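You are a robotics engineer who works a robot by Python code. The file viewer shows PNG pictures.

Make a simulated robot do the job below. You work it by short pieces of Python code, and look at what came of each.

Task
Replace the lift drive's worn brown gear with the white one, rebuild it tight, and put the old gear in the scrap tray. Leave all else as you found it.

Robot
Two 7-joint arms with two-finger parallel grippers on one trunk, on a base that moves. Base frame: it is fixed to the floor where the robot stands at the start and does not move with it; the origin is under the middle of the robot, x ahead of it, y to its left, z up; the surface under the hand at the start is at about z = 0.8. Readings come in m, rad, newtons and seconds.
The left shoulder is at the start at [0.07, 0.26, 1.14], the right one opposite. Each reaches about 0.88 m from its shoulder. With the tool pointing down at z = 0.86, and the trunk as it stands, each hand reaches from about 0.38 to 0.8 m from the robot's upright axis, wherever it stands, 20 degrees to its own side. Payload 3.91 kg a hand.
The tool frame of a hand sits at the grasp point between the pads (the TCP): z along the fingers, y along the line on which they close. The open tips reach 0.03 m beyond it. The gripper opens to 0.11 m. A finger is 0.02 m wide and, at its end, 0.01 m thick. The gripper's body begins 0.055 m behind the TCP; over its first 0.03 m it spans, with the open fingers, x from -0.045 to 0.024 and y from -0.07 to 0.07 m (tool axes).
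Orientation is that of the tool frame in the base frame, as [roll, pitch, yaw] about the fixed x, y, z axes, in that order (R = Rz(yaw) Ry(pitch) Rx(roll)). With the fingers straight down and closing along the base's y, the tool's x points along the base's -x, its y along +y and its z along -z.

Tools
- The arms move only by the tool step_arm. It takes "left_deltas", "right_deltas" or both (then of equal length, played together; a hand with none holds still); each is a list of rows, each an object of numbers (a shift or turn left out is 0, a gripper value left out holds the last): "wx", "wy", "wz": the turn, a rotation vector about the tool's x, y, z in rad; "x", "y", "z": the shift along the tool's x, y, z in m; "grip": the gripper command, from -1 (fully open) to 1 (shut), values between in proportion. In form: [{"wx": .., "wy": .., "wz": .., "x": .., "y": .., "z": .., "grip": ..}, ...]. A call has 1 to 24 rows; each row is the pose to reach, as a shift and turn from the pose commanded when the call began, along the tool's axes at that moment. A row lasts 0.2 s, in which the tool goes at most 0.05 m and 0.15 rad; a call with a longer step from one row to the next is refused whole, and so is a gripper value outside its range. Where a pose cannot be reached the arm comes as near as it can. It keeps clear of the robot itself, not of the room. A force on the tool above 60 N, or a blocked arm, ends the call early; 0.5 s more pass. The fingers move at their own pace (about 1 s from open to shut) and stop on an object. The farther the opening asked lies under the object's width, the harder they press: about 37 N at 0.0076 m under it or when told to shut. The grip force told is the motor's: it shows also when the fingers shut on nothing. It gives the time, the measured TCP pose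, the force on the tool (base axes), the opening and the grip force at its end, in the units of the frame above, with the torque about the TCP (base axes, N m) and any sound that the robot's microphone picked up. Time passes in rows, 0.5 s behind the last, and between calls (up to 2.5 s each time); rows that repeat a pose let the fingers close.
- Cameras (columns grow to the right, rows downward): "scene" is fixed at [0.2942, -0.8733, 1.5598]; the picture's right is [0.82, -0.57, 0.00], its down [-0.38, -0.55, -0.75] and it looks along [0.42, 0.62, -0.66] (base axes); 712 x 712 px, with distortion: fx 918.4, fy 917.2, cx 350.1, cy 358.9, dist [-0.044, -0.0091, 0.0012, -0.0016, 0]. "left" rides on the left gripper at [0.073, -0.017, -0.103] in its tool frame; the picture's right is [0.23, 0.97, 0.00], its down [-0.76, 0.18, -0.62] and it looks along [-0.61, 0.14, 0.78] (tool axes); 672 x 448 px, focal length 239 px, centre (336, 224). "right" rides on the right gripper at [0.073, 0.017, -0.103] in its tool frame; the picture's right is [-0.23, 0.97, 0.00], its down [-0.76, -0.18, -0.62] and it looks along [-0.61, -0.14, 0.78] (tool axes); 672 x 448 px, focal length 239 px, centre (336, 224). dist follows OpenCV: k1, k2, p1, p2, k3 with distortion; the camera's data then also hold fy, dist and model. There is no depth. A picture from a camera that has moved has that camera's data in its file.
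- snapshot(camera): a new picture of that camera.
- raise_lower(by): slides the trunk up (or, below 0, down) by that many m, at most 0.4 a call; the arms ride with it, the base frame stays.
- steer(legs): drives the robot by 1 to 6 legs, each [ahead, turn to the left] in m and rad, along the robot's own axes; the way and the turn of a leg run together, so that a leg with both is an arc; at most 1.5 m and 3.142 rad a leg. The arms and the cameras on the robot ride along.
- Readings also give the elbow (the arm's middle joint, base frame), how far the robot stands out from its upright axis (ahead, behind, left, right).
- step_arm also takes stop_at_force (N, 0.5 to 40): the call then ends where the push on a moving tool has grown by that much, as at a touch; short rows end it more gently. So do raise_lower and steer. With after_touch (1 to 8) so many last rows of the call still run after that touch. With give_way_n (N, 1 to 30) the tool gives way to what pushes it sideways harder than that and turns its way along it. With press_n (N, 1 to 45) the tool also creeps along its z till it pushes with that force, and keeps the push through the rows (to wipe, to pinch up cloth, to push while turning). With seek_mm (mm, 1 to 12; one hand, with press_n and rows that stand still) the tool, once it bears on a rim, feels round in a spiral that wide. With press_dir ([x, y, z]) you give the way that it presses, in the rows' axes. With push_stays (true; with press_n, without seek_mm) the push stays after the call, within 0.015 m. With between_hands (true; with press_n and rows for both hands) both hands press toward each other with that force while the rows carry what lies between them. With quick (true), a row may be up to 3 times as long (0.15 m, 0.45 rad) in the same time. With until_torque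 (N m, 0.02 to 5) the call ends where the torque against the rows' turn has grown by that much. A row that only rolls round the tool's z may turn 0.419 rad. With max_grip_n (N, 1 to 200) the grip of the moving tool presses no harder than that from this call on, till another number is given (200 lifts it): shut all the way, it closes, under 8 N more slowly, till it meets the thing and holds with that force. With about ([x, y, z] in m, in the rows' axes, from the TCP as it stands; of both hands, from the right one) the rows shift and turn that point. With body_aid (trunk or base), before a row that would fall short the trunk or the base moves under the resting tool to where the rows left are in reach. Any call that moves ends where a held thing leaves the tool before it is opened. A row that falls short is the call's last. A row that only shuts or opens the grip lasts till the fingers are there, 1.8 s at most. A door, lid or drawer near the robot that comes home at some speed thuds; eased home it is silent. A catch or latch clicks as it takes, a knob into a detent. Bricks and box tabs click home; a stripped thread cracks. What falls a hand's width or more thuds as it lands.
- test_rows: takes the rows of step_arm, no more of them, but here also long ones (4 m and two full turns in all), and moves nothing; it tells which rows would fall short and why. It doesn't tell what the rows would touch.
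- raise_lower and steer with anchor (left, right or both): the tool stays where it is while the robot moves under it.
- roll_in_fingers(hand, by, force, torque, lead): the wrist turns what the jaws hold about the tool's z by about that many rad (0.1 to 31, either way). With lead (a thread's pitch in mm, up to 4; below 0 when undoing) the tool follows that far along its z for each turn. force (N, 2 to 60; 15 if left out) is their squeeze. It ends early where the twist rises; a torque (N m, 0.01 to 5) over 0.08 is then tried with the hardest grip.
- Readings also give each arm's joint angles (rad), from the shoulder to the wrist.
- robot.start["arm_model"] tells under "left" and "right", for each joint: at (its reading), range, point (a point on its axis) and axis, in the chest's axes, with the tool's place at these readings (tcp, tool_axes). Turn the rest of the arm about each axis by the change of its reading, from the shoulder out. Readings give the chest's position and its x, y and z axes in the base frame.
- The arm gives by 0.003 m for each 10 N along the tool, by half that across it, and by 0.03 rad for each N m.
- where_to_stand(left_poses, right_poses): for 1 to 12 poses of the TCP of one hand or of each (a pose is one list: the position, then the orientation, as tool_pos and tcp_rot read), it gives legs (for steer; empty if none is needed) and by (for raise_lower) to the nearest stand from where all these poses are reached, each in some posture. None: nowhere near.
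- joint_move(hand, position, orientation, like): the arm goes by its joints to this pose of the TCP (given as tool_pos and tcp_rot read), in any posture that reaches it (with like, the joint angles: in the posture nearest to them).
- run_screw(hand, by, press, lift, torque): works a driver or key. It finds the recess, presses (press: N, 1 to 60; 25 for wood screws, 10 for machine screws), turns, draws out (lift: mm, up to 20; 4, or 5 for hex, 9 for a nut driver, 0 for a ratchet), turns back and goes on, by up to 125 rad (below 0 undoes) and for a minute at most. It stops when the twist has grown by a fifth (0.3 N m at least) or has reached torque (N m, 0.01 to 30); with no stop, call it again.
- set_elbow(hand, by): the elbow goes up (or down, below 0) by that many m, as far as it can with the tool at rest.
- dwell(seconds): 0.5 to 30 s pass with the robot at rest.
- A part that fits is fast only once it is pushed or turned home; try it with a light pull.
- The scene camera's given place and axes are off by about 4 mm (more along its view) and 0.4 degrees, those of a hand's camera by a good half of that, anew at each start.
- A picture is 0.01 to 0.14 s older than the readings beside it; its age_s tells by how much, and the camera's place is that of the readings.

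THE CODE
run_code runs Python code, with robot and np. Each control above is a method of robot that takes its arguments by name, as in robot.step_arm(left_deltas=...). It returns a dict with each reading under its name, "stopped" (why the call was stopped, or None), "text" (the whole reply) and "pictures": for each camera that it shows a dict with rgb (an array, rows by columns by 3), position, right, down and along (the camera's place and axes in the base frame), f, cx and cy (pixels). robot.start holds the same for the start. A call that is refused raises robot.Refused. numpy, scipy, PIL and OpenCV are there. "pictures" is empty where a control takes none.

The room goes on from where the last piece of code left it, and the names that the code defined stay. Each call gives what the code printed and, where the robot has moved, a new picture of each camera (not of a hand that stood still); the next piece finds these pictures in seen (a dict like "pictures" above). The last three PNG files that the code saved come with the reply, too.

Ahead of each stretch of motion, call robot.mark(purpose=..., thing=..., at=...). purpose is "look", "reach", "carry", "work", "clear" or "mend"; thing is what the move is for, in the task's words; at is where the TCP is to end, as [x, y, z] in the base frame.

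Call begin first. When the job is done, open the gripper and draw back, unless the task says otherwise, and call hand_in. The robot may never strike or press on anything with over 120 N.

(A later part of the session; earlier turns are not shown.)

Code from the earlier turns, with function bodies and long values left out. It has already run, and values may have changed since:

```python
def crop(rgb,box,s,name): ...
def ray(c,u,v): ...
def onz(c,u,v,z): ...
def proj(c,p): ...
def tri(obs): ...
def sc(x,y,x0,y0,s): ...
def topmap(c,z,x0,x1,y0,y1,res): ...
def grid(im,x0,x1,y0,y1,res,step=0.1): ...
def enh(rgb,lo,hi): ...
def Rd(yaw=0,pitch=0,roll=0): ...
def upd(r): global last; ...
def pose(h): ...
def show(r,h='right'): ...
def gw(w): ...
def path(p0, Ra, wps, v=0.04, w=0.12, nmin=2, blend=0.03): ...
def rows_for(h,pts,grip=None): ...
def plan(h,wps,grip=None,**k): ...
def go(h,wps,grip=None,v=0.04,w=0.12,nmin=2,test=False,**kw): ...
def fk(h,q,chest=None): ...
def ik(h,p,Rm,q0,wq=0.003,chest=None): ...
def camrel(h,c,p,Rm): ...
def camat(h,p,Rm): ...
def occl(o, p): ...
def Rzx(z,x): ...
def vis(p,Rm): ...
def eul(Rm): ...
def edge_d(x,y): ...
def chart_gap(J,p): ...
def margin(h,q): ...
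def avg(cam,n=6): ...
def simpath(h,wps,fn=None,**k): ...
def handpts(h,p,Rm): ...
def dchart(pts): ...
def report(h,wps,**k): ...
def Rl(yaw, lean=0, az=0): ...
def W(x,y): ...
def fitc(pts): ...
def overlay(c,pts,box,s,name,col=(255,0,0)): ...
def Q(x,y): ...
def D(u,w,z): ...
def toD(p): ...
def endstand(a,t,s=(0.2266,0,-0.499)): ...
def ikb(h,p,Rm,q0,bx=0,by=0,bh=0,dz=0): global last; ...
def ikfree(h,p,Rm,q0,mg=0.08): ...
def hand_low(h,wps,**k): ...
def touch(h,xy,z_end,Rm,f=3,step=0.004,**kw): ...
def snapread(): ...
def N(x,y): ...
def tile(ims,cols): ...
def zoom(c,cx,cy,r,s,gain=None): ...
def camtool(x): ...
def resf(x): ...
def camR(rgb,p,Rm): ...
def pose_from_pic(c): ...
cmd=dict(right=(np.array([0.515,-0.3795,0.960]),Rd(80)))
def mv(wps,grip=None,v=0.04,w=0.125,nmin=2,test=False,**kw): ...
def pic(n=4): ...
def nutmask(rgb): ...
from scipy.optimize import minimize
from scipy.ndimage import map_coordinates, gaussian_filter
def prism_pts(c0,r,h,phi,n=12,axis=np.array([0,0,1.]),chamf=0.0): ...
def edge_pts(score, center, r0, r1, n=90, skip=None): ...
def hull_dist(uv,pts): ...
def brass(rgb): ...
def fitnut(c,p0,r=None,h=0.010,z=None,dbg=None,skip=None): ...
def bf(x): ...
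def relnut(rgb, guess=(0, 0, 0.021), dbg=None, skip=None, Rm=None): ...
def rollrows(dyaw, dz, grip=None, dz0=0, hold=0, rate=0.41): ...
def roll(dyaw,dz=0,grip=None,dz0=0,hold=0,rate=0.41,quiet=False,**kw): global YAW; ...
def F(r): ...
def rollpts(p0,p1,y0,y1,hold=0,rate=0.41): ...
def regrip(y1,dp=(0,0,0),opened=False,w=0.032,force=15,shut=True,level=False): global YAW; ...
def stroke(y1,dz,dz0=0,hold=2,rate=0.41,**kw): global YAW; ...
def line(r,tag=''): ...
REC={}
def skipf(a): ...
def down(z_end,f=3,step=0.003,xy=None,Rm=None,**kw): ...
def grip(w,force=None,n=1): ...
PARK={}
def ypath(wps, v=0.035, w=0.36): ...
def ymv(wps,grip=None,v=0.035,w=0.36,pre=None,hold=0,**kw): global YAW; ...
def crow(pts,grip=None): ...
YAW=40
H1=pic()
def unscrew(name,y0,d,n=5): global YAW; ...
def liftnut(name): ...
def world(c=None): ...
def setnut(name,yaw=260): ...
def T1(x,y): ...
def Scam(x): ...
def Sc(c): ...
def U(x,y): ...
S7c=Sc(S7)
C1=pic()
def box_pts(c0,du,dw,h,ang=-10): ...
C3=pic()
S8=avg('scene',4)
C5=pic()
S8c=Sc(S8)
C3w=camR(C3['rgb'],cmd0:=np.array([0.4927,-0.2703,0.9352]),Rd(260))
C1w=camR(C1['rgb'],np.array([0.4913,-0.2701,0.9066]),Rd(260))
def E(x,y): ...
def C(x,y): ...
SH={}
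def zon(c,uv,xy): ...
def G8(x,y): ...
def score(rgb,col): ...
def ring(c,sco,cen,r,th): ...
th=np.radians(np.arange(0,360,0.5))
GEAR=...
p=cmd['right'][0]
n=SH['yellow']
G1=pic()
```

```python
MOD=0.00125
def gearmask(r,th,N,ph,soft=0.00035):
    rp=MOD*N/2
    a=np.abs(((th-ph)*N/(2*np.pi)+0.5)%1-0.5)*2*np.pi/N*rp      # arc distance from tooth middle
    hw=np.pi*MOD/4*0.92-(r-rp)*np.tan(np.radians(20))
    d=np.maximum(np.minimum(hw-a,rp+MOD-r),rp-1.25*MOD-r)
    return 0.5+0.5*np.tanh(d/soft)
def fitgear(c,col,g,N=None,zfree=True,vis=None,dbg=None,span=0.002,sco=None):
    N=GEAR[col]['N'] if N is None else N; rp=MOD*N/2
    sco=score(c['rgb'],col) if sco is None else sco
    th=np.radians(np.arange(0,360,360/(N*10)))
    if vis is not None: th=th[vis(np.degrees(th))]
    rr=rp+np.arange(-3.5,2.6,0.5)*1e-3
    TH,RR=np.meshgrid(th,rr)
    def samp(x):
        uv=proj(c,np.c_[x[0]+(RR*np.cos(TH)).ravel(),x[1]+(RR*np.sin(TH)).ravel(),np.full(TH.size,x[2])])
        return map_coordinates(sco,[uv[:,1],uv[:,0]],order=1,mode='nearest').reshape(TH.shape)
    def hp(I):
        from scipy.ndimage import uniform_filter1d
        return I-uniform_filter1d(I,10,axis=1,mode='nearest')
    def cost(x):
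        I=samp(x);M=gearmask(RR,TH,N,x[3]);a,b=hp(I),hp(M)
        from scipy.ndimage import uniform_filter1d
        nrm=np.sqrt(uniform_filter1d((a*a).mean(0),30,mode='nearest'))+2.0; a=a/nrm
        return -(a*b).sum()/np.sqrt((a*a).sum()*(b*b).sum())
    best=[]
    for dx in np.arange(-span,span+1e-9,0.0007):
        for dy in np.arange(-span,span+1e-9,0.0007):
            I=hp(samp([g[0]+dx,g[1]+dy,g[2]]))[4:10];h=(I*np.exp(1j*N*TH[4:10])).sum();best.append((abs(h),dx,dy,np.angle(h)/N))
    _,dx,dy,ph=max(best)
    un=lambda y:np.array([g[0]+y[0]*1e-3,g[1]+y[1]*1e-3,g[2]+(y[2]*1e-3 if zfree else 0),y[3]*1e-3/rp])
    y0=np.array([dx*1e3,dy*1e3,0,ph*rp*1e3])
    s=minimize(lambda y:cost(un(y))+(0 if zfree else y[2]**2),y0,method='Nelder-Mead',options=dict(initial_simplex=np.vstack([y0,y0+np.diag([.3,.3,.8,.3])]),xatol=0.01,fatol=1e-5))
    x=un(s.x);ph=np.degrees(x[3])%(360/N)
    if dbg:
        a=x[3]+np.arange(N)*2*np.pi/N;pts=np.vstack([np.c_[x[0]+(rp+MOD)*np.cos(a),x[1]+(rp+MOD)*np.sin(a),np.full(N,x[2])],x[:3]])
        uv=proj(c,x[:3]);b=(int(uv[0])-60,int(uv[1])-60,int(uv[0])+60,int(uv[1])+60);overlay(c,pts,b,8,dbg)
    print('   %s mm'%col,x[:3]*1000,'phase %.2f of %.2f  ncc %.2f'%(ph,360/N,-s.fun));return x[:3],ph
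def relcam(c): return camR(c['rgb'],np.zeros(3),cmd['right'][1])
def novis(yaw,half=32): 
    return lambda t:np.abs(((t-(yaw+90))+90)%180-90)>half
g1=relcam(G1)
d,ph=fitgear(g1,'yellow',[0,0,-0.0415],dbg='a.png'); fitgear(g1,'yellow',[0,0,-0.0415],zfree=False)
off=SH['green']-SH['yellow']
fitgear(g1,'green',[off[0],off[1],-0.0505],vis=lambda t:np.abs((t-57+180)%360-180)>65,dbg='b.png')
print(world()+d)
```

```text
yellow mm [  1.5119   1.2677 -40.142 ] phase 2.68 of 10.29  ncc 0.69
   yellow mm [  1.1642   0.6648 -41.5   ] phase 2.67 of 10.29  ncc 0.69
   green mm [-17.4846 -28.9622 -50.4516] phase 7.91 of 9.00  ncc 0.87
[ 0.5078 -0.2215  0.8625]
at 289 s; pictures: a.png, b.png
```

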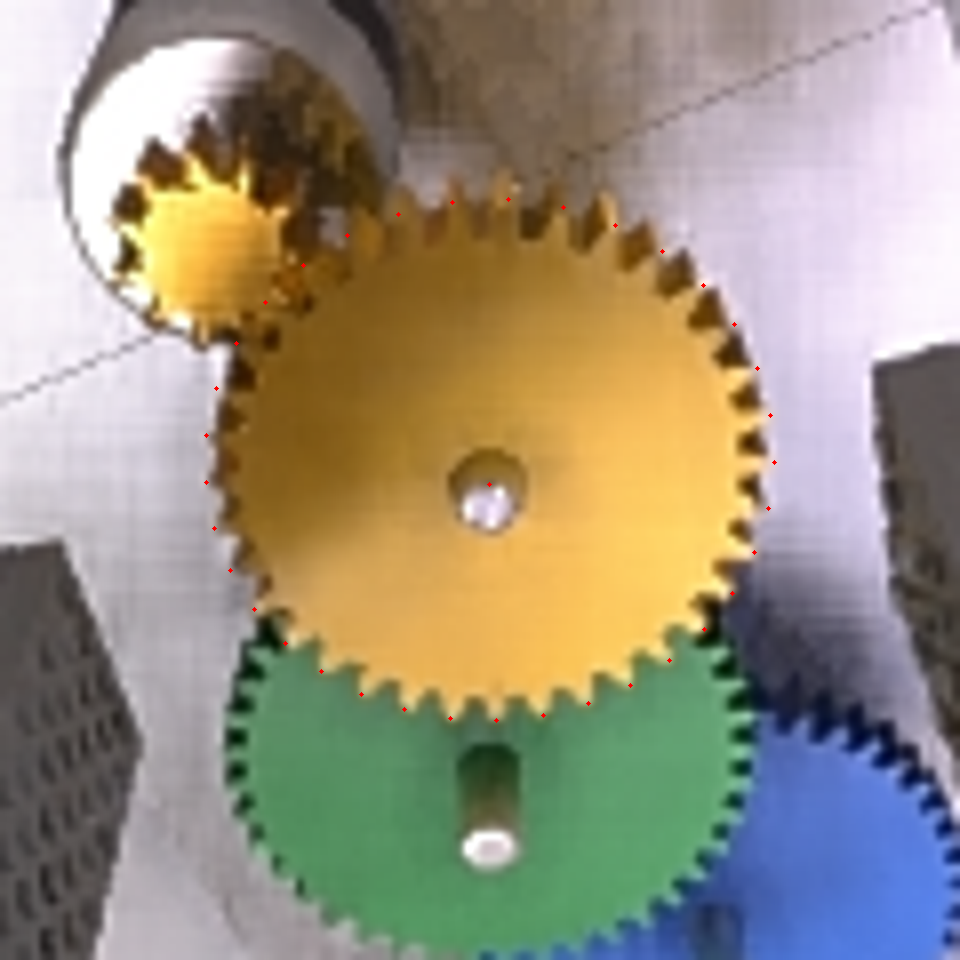

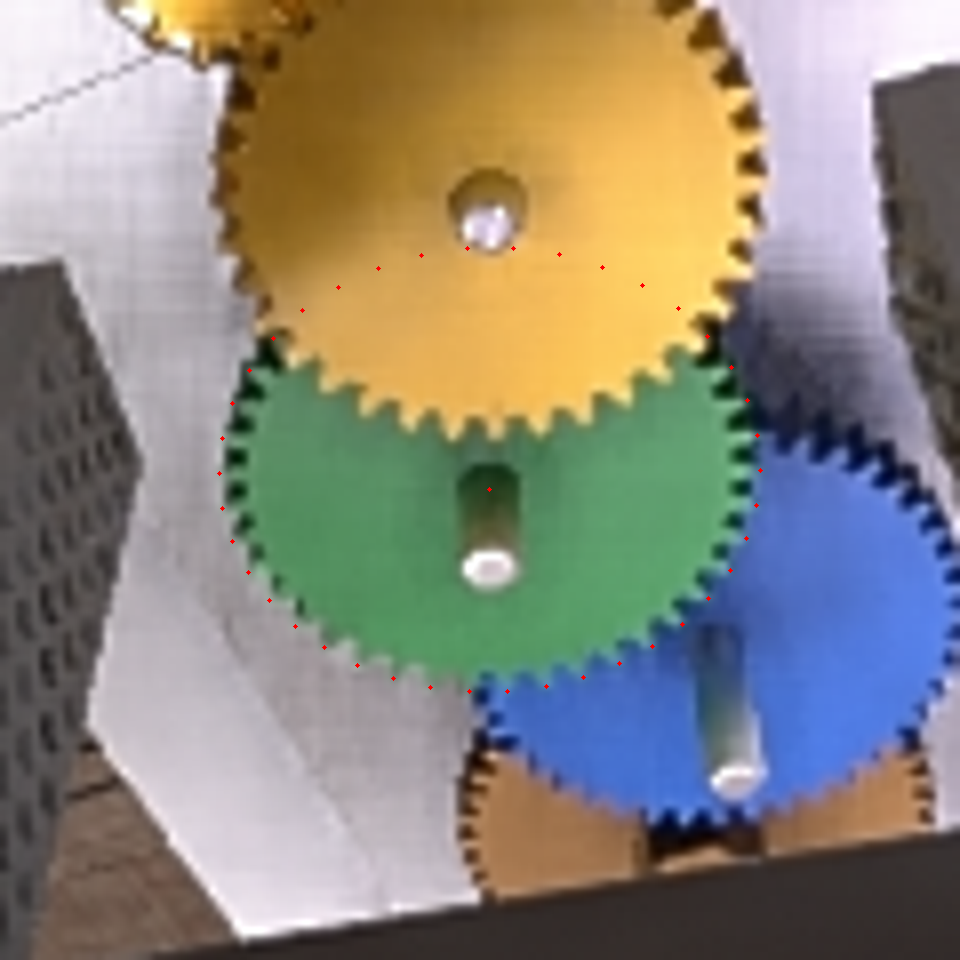

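```python
def gripat(p,yaw,wopen,force=20,v=0.01):
    global YAW
    pts=ypath([(np.r_[p[:2],cmd['right'][0][2]-0.3*(cmd['right'][0][2]-p[2])],yaw),(p,yaw)],v=v,w=0.12); rows=crow(pts,gw(wopen)); rows+=[dict(rows[-1]),{**rows[-1],'grip':1}]
    r=upd(robot.step_arm(right_deltas=rows,max_grip_n=force)); line(r,'grip'); print('   gf',r['right_finger_force'])
    assert r['stopped'] is None
    YAW=yaw; cmd['right']=(np.array(p),Rd(yaw)); return r
r=gripat(np.r_[cmd['right'][0][:2]+[0.0011,0.0006],0.8815],250,0.056)
G2=pic(); g2=relcam(G2)
d,ph=fitgear(g2,'yellow',[0,0,-0.0205],vis=novis(250),dbg='a.png')
dg,phg=fitgear(g2,'green',[off[0],off[1],-0.0295],vis=lambda t:np.abs((t-57+180)%360-180)>75)
REC['yellow']=dict(seat=cmd['right'][0].copy(),world=world(),img=G2,rel=d,ph=ph,low=phg)
PARK.update(yellow=D(.215,.075,.8),green=D(.12,.112,.8),blue=D(.12,.05,.8))
q=PARK['yellow'];robot.mark(purpose='carry',thing='yellow gear',at=[q[0],q[1],0.838])
r=mv([(cmd['right'][0]+[0,0,0.035],None)],v=0.005,stop_at_force=6)
G3=pic(); g3=relcam(G3); d3,ph3=fitgear(g3,'yellow',[0,0,-0.0205],vis=novis(250),dbg='b.png')
S9=avg('scene',4); crop(S9['rgb'],(100,380,230,590),6,'c.png')
```

```text
grip t 291.4 stop None p [ 0.5077 -0.2215  0.8818] lean [0.0031 0.001 ] F [-0.26  0.18 -0.11] Mz -0.01 w 0.0415 q7 -1.393
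   gf 17.0
   pic pose-cmd mm [-0.362   0.4535  0.9568]
   yellow mm [ -0.544   -1.0879 -21.3048] phase 2.91 of 10.29  ncc 0.64
   green mm [-18.6483 -29.7924 -29.4482] phase 7.93 of 9.00  ncc 0.79
t 293.5 stop None | p [ 0.5083 -0.2232  0.9175] yaw -109.9 z [ 0.0035  0.0019 -1.    ] F [-0.8, 0.3, -0.8] M [0.01, 0.0, -0.03] w 0.0415 gf 17.1
   read-cmd mm [ 0.5952 -1.3211  1.    ]
   pic pose-cmd mm [ 1.6771 -0.6852 -0.1954]
   yellow mm [  1.9493  -0.0632 -19.1932] phase 9.07 of 10.29  ncc 0.50
at 294 s; pictures: scene, right, a.png, b.png, c.png
```

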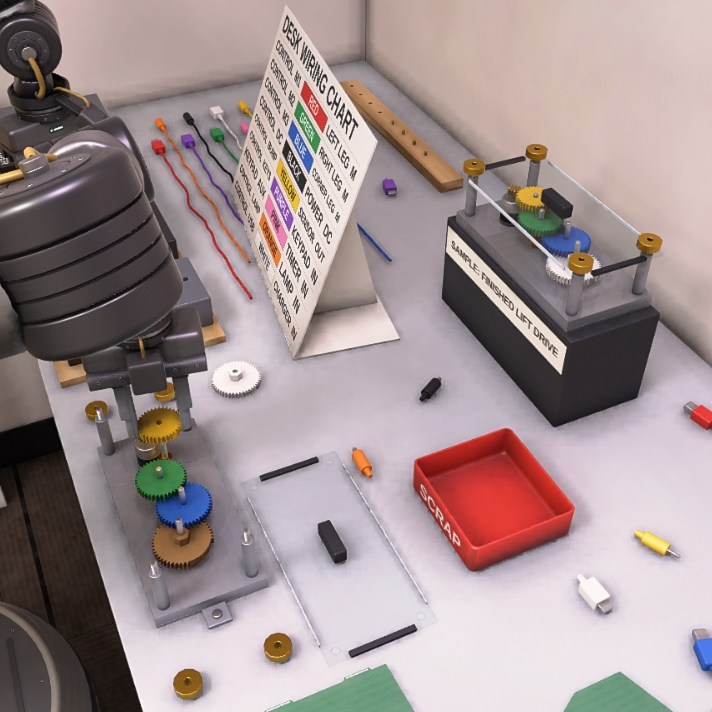

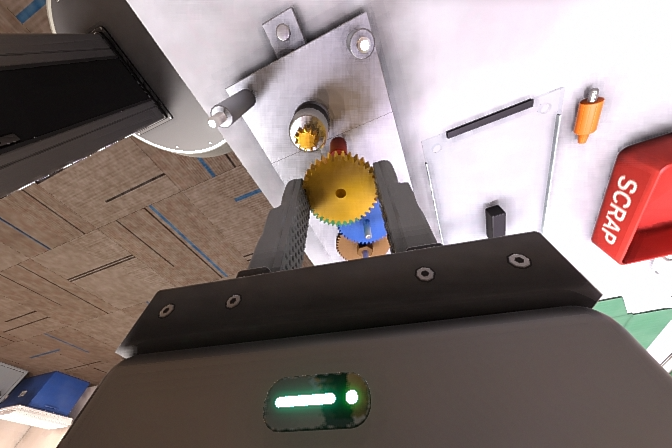

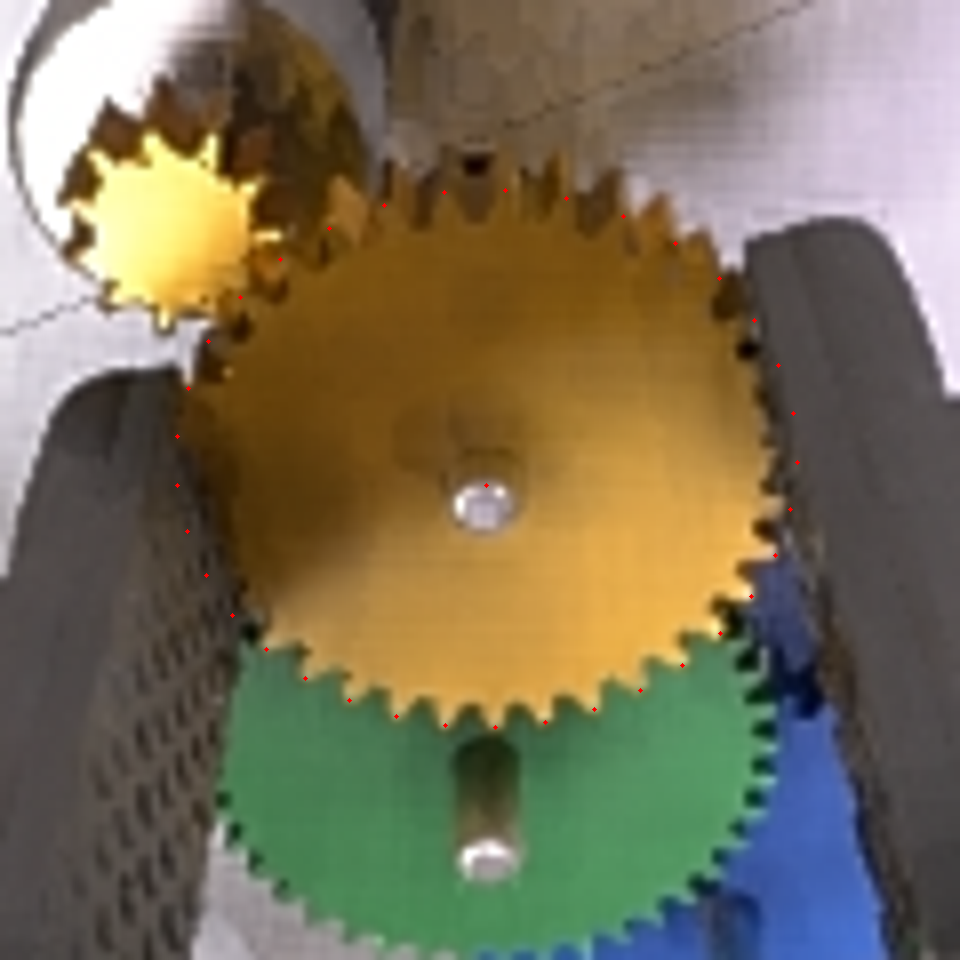

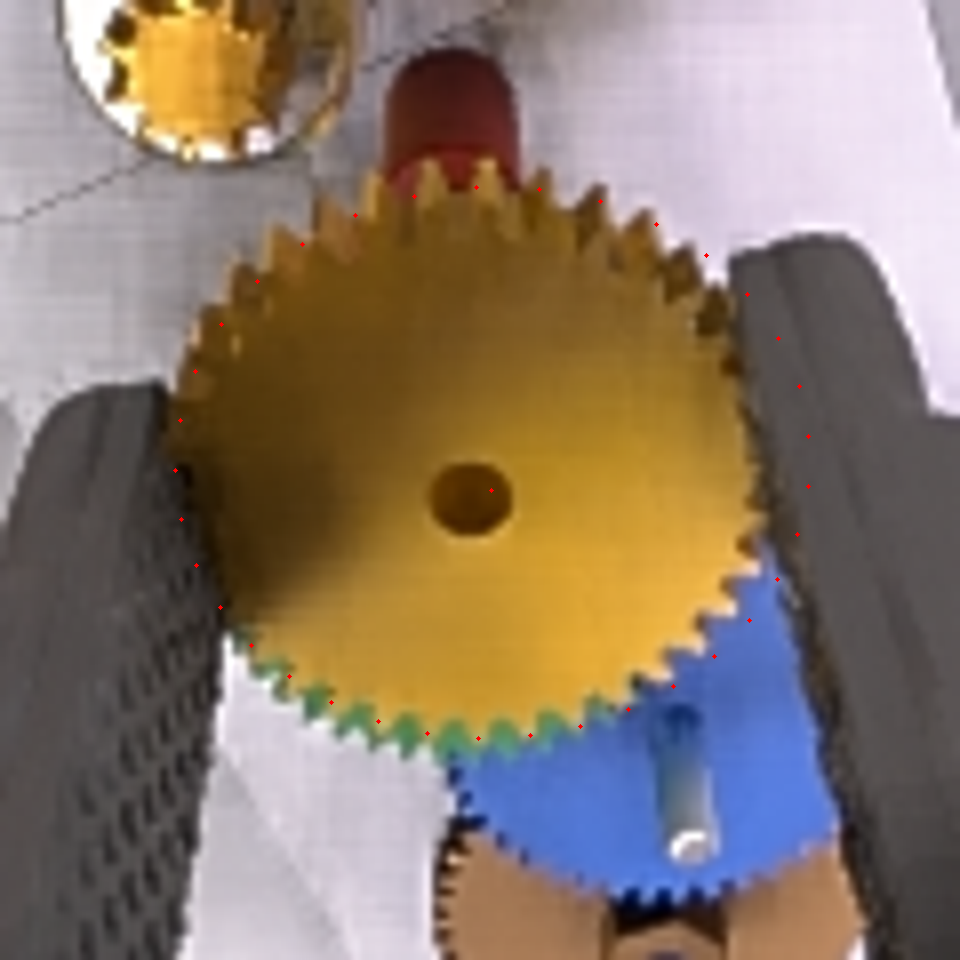

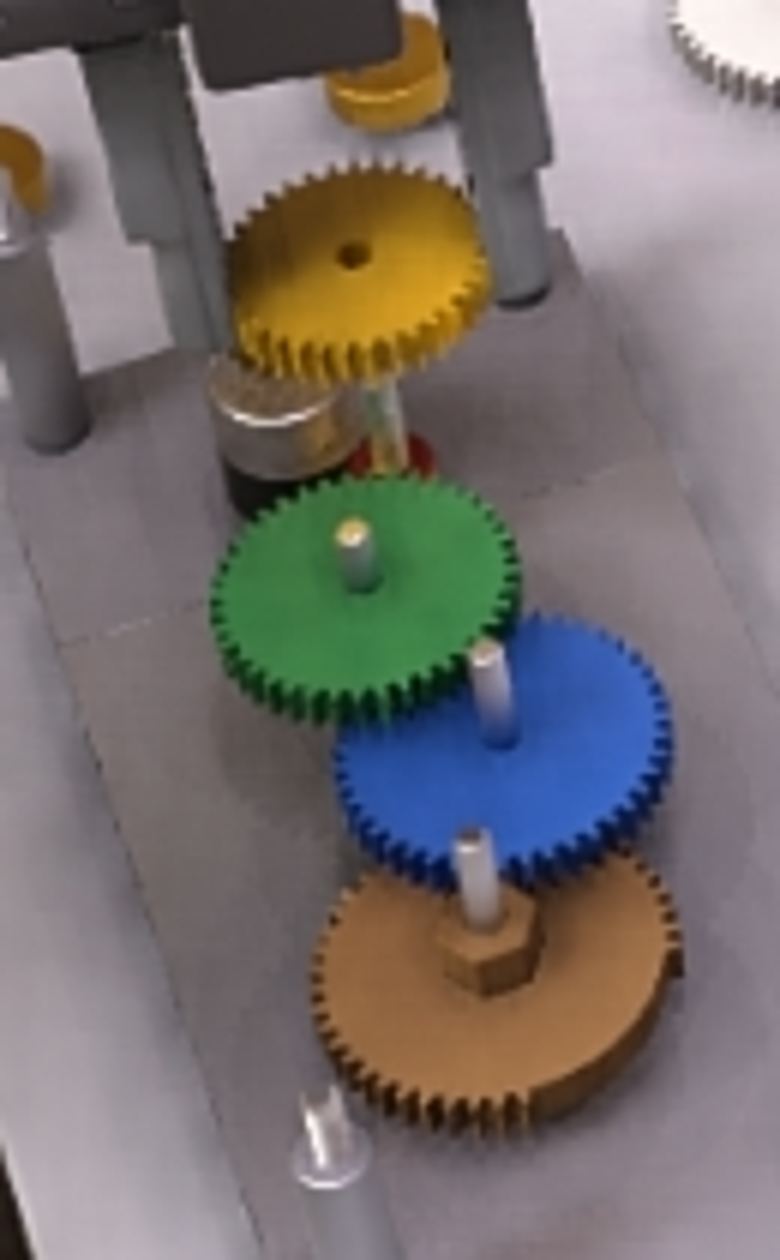

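```python
def bore(c,g,rad=0.0028,dbg=None):
    # centre of the dark bore in the top face at height g[2]
    G=c['rgb'].astype(float).sum(2);a=np.radians(np.arange(0,360,6))
    def con(x):
        v=[]
        for rr in (rad-0.0006,rad+0.0006):
            uv=proj(c,np.c_[x[0]*1e-3+rr*np.cos(a),x[1]*1e-3+rr*np.sin(a),np.full(len(a),g[2])]);v.append(np.log(5+map_coordinates(G,[uv[:,1],uv[:,0]],order=1)))
        return -np.sqrt(np.clip(v[1]-v[0],0,None)+1e-3).mean()
    b=min((con((g[0]*1e3+i,g[1]*1e3+j)),g[0]*1e3+i,g[1]*1e3+j) for i in np.arange(-4,4.1,.5) for j in np.arange(-4,4.1,.5))
    s=minimize(con,b[1:],method='Nelder-Mead',options=dict(initial_simplex=np.array(b[1:])+np.array([[0,0],[.3,0],[0,.3]]),xatol=.01));x=np.r_[s.x*1e-3,g[2]]
    print('   bore mm',x*1000,'px',proj(c,x),'q %.2f'%-s.fun)
    if dbg:
        uv=proj(c,x);overlay(c,np.c_[x[0]+rad*np.cos(a[::5]),x[1]+rad*np.sin(a[::5]),np.full(12,x[2])],(int(uv[0])-20,int(uv[1])-20,int(uv[0])+20,int(uv[1])+20),12,dbg)
    return x
REC['yellow']['bore']=bore(g3,[0,0,-0.0205],dbg='a.png');REC['yellow']['img3']=G3
PARK['yellow']=D(.205,.07,.8);q=PARK['yellow'];p=cmd['right'][0]
print('chart gap',dchart(handpts('right',np.r_[q[:2],0.838],Rd(290))))
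r=ymv([(p+[0.004,0,0.018],252),([q[0]-0.03,q[1],0.93],285),([q[0],q[1],0.89],290),([q[0],q[1],0.848],290)],v=0.028,w=0.125)
r=down(0.833)
G4=pic(); b4=bore(relcam(G4),[0,0,-0.0205]); REC['yellow'].update(park=cmd['right'][0].copy(),pyaw=290,img4=G4)
```

```text
bore mm [ -0.142   -0.5903 -20.5   ] px [340.4346 193.0118] q 0.92
chart gap 0.048989497218762154
mv t 296.4 stop None p [ 0.7073 -0.2342  0.8477] lean [ 0.0008 -0.004 ] F [-0.4 -0.4 -0.4] Mz -0.03 w 0.0415 q7 -2.646
   read-cmd mm [ 1.034   1.3613 -0.3   ]
down t 298.2 stop stopped in row 6 (right hand): the force on the tool changed by as much as was asked; the commanded pose now lies on the row's line, as far along as the tool got p [ 0.7075 -0.2351  0.8382] lean [-0.0011 -0.0046] F [0.1 0.2 0. ] Mz 0.0 w 0.0415 q7 -2.648
   pic pose-cmd mm [ 1.8836 -1.8603 -1.0236]
   bore mm [  0.2124  -0.5461 -20.5   ] px [340.3369 193.0052] q 0.90
at 298 s; pictures: scene, right, a.png
```

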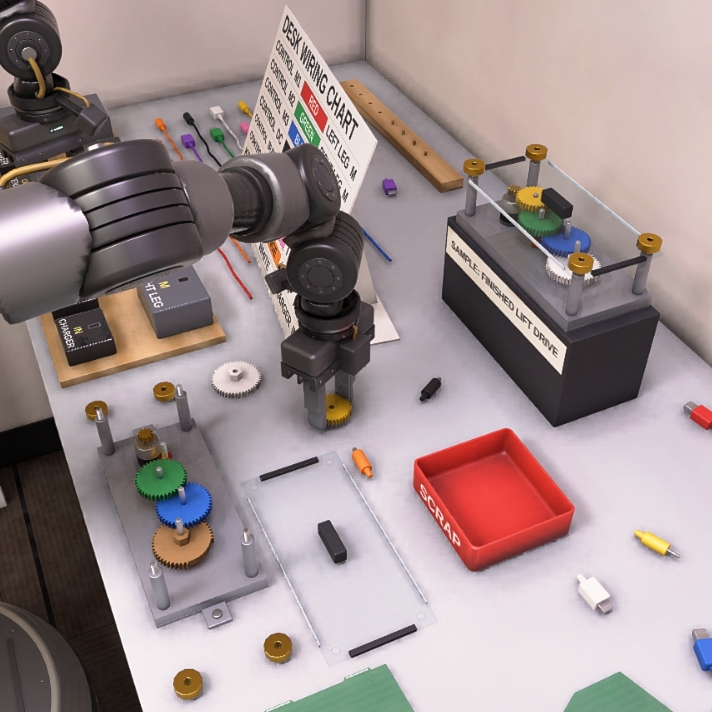

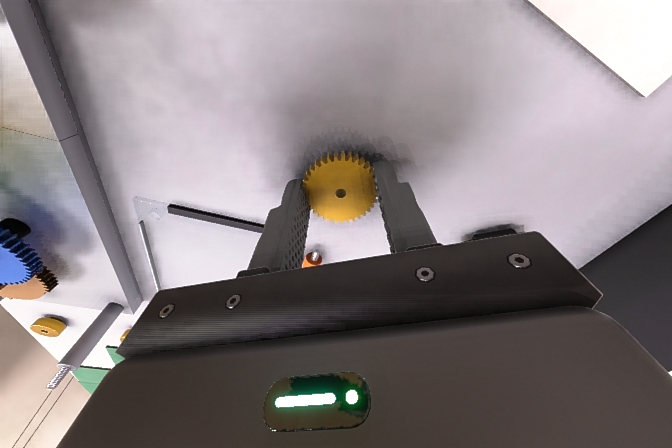

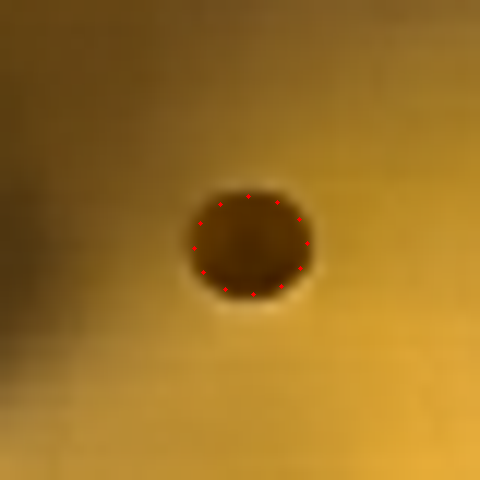

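```python
def goto_gear(col,yaw,wrel,wopen,zh):
    p=cmd['right'][0];n=SH[col];y0=YAW
    r=upd(robot.step_arm(right_deltas=[dict(grip=gw(wrel))]))
    dv=n[:2]-p[:2];dv/=np.linalg.norm(dv)
    return ymv([(p+[0,0,0.025],y0),(np.r_[p[:2]+0.02*dv,0.93],y0+0.2*(yaw-y0)),(np.r_[n[:2]-0.012*dv,0.932],yaw),([n[0],n[1],0.918],yaw),([n[0],n[1],zh],yaw)],grip=gw(wopen),v=0.033,w=0.125,hold=2)
cmd['right']=(np.r_[cmd['right'][0][:2],0.8378],cmd['right'][1]);REC['yellow']['park']=cmd['right'][0].copy()
SH['yellow'][:2]=[0.5073,-0.2222]; SH['green'][:2]=SH['yellow'][:2]+[-0.0186,-0.0295]
n=SH['green'];robot.mark(purpose='reach',thing='green gear',at=[n[0],n[1],0.8725])
r=goto_gear('green',272,0.055,0.066,0.897)
G1=pic(); g1=relcam(G1);zz=0.852-cmd['right'][0][2]
d,ph=fitgear(g1,'green',[0,0,zz],zfree=False,dbg='a.png');fitgear(g1,'green',[0,0,zz]);print(world()+d)
```

```text
mv t 301.5 stop None p [ 0.4895 -0.2494  0.8964] lean [-0.0005 -0.003 ] F [ 0.02 -0.01 -0.15] Mz 0.01 w 0.0664 q7 -1.792
   read-cmd mm [ 0.8  2.3 -0.6]
   pic pose-cmd mm [ 1.3154  1.1722 -1.639 ]
   green mm [ -0.9046  -2.1416 -45.    ] phase 7.89 of 9.00  ncc 0.82
   green mm [ -0.8206  -1.6301 -43.9709] phase 7.91 of 9.00  ncc 0.83
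[ 0.4888 -0.252   0.851 ]
at 302 s; pictures: scene, right, a.png
```

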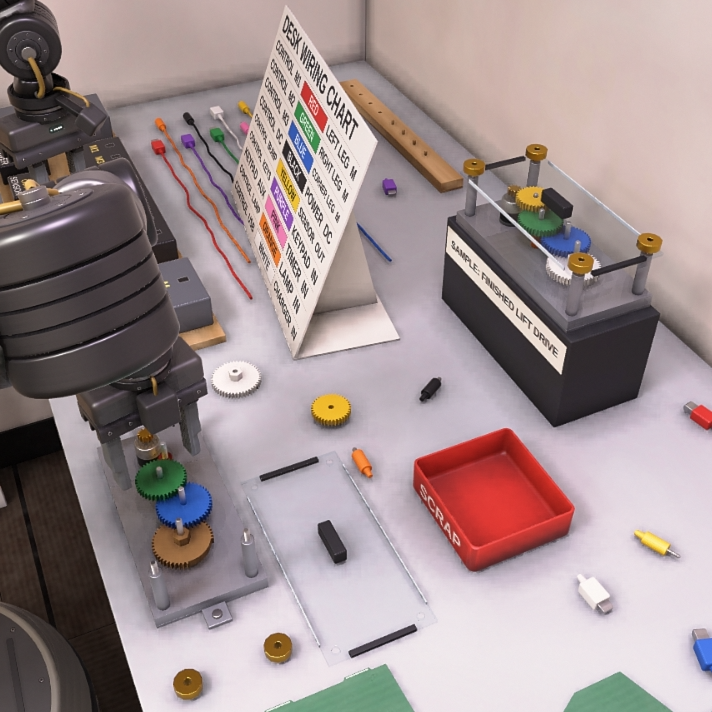

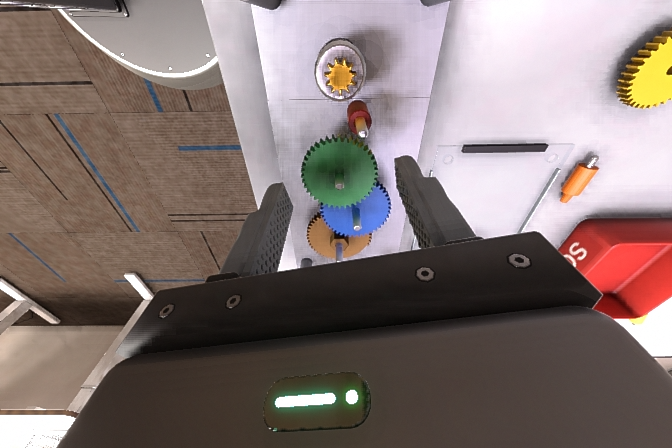

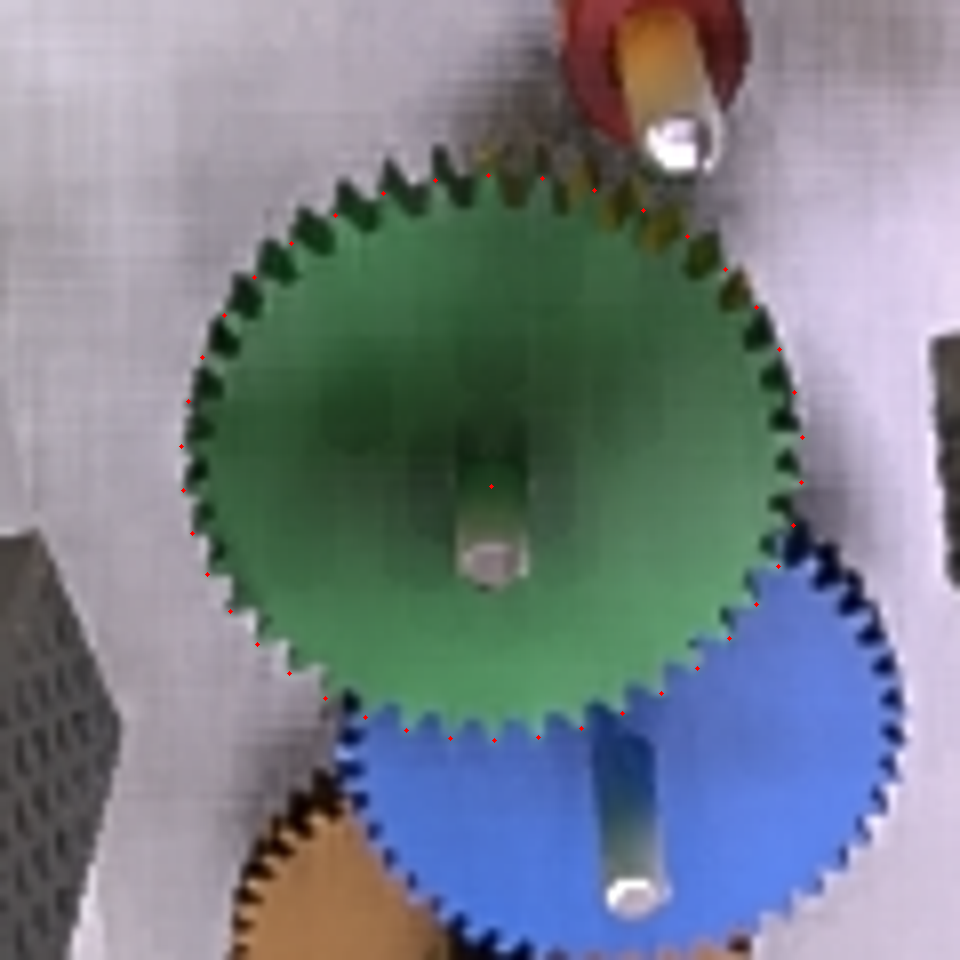

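```python
GG1=G1
def away(az,half): return lambda t:np.abs((t-az+180)%360-180)>half
ob=SH['blue']-SH['green']
db,phb=fitgear(g1,'blue',[d[0]+ob[0],d[1]+ob[1],zz-0.009],zfree=False,vis=away(100,60)); print(db-d)
r=gripat(np.r_[cmd['right'][0][:2]+0.4*d[:2],0.8725],272,0.062)
G2=pic(); g2=relcam(G2)
d,ph=fitgear(g2,'green',[0,0,-0.0205],vis=novis(272,20),zfree=False,span=0.001,dbg='a.png')
db,phb=fitgear(g2,'blue',[d[0]+ob[0],d[1]+ob[1],-0.0295],zfree=False,vis=lambda t:away(100,65)(t)&away(10,40)(t),span=0.001)
REC['green']=dict(seat=cmd['right'][0].copy(),world=world(),img=G2,rel=d,ph=ph,low=phb)
q=PARK['green'];robot.mark(purpose='carry',thing='green gear',at=[q[0],q[1],0.838])
r=mv([(cmd['right'][0]+[0,0,0.044],None)],v=0.006,stop_at_force=6)
G3=pic(); g3=relcam(G3); REC['green'].update(bore=bore(g3,[0,0,-0.0205],rad=0.0031),img3=G3,world3=world())
fitgear(g3,'green',REC['green']['bore'],vis=novis(272,20),zfree=False,span=0.0005,dbg='b.png')
p=cmd['right'][0]
r=ymv([(p+[0.006,0.003,0.016],270),([q[0]-0.015,q[1]-0.008,0.93],262),([q[0],q[1],0.89],260),([q[0],q[1],0.846],260)],v=0.028,w=0.125)
r=down(0.833)
G4=pic(); b4=bore(relcam(G4),[0,0,-0.0205],rad=0.0031); REC['green'].update(park=cmd['right'][0].copy(),pyaw=260,img4=G4)
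```

```text
blue mm [  5.5121 -38.6409 -54.    ] phase 0.21 of 8.37  ncc 0.82
[ 0.0064 -0.0365 -0.009 ]
grip t 303.9 stop None p [ 0.4879 -0.2514  0.8731] lean [-0.0025 -0.0031] F [0.01 0.26 0.14] Mz 0.01 w 0.0471 q7 -1.806
   gf 17.8
   pic pose-cmd mm [ 0.2143 -1.5348 -0.7263]
   green mm [ -0.1659   0.7883 -20.5   ] phase 7.78 of 9.00  ncc 0.69
   blue mm [  6.6408 -35.8888 -29.5   ] phase 0.46 of 8.37  ncc 0.84
t 306.2 stop None | p [ 0.4873 -0.253   0.9173] yaw -87.8 z [-0.0024 -0.0041 -1.    ] F [-1.1, 0.0, -0.9] M [-0.01, -0.01, 0.03] w 0.0469 gf 17.2
   read-cmd mm [-1.0381 -0.4434  0.8   ]
   pic pose-cmd mm [ 0.6878 -0.4405  0.1676]
   bore mm [ -0.091    0.6052 -20.5   ] px [339.7671 191.3379] q 1.34
   green mm [ -0.1919   0.849  -20.5   ] phase 7.88 of 9.00  ncc 0.67
mv t 308.8 stop None p [ 0.631  -0.1783  0.8467] lean [-0.0016 -0.0058] F [-0.4 -0.3 -0.3] Mz -0.02 w 0.0469 q7 -1.852
   read-cmd mm [1.1495 1.1393 0.7   ]
down t 310.3 stop stopped in row 5 (right hand): the force on the tool changed by as much as was asked; the commanded pose now lies on the row's line, as far along as the tool got p [ 0.63   -0.1784  0.838 ] lean [-0.0016 -0.0058] F [0.  0.9 0.3] Mz -0.02 w 0.0469 q7 -1.854
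   pic pose-cmd mm [ 0.3836 -1.1412 -1.4524]
   bore mm [ -0.0174   0.6025 -20.5   ] px [339.688  191.3802] q 0.70
at 310 s; pictures: scene, right, a.png, b.png
```

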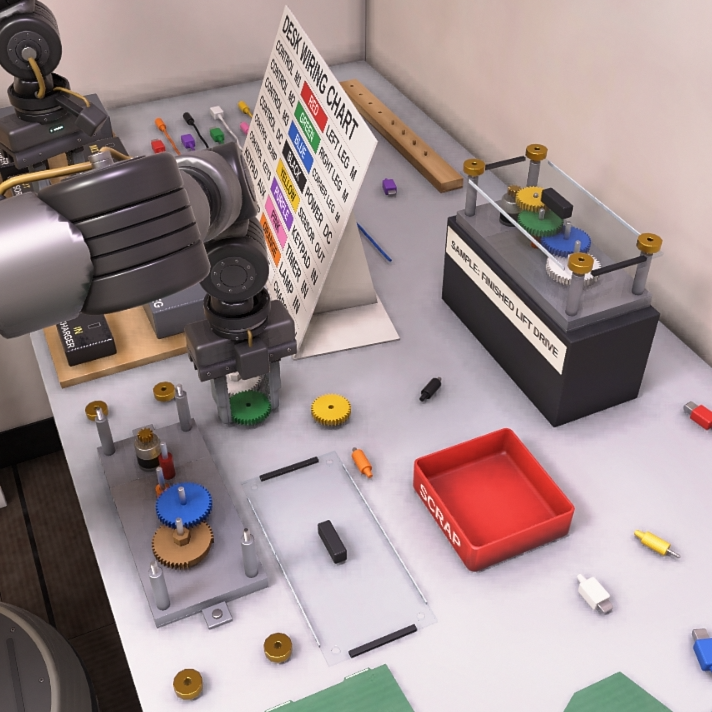

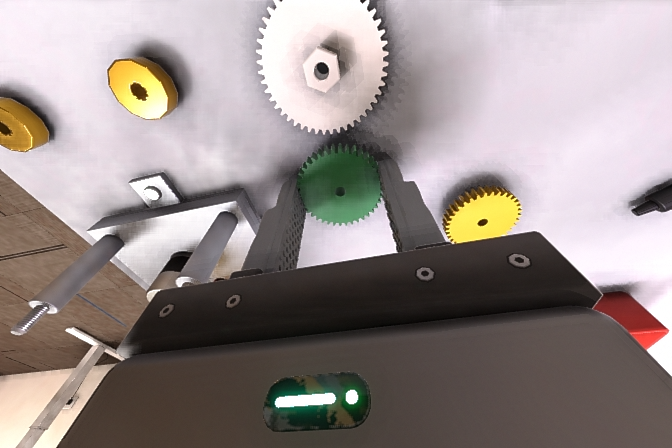

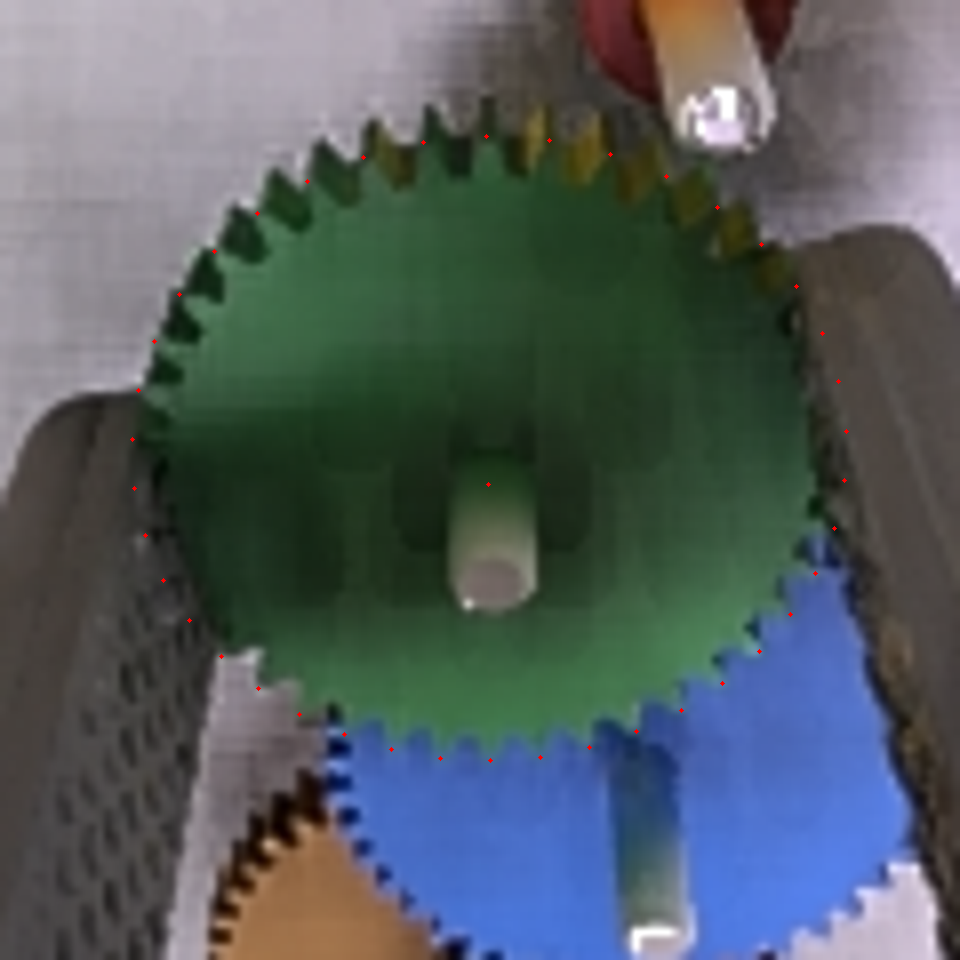

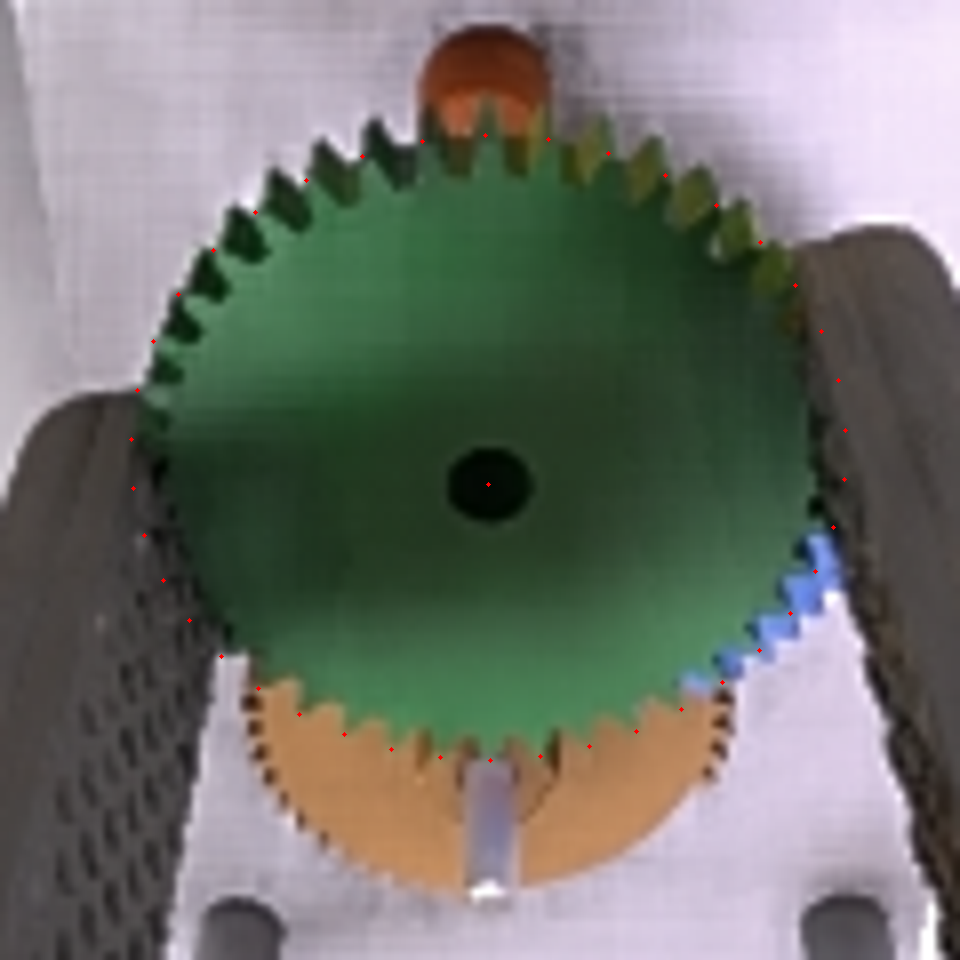

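```python
cmd['right']=(np.r_[cmd['right'][0][:2],0.8375],cmd['right'][1]);REC['green']['park']=cmd['right'][0].copy()
SH['green'][:2]=[0.4882,-0.2518]; SH['blue'][:2]=SH['green'][:2]+[0.0066,-0.0366]
n=SH['blue'];robot.mark(purpose='reach',thing='blue gear',at=[n[0],n[1],0.8635])
r=goto_gear('blue',245,0.06,0.07,0.897)
G1=pic(); GB1=G1; g1=relcam(G1);zz=0.843-cmd['right'][0][2]
d,ph=fitgear(g1,'blue',[0,0,zz],zfree=False,dbg='a.png');fitgear(g1,'blue',[0,0,zz]);print(world()+d)
ob=SH['brown']-SH['blue']
for Nn in (45,46,47,48): db,phb=fitgear(g1,'brown',[d[0]+ob[0],d[1]+ob[1],zz-0.009],N=Nn,zfree=False,vis=lambda t:away(60,60)(t)&away(-65,45)(t),dbg='b.png' if Nn==46 else None)
```

```text
mv t 313.4 stop None p [ 0.4947 -0.2882  0.8958] lean [ 0.0015 -0.0029] F [ 0.41 -0.46 -0.6 ] Mz -0.01 w 0.07 q7 -1.456
   read-cmd mm [-0.1  0.2 -1.2]
   pic pose-cmd mm [ 0.8838 -0.5271 -2.1525]
   blue mm [ -0.3456   0.4944 -54.    ] phase 0.54 of 8.37  ncc 0.78
   blue mm [  0.1565   1.2112 -52.1157] phase 0.56 of 8.37  ncc 0.79
[ 0.4947 -0.288   0.8414]
   brown mm [-20.6759 -34.2094 -63.    ] phase 4.77 of 8.00  ncc 0.54
   brown mm [-19.9938 -33.4342 -63.    ] phase 2.01 of 7.83  ncc 0.62
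   brown mm [-19.2518 -32.5506 -63.    ] phase 7.24 of 7.66  ncc 0.56
   brown mm [-18.737  -33.6456 -63.    ] phase 1.57 of 7.50  ncc 0.54
at 313 s; pictures: scene, right, a.png, b.png
```

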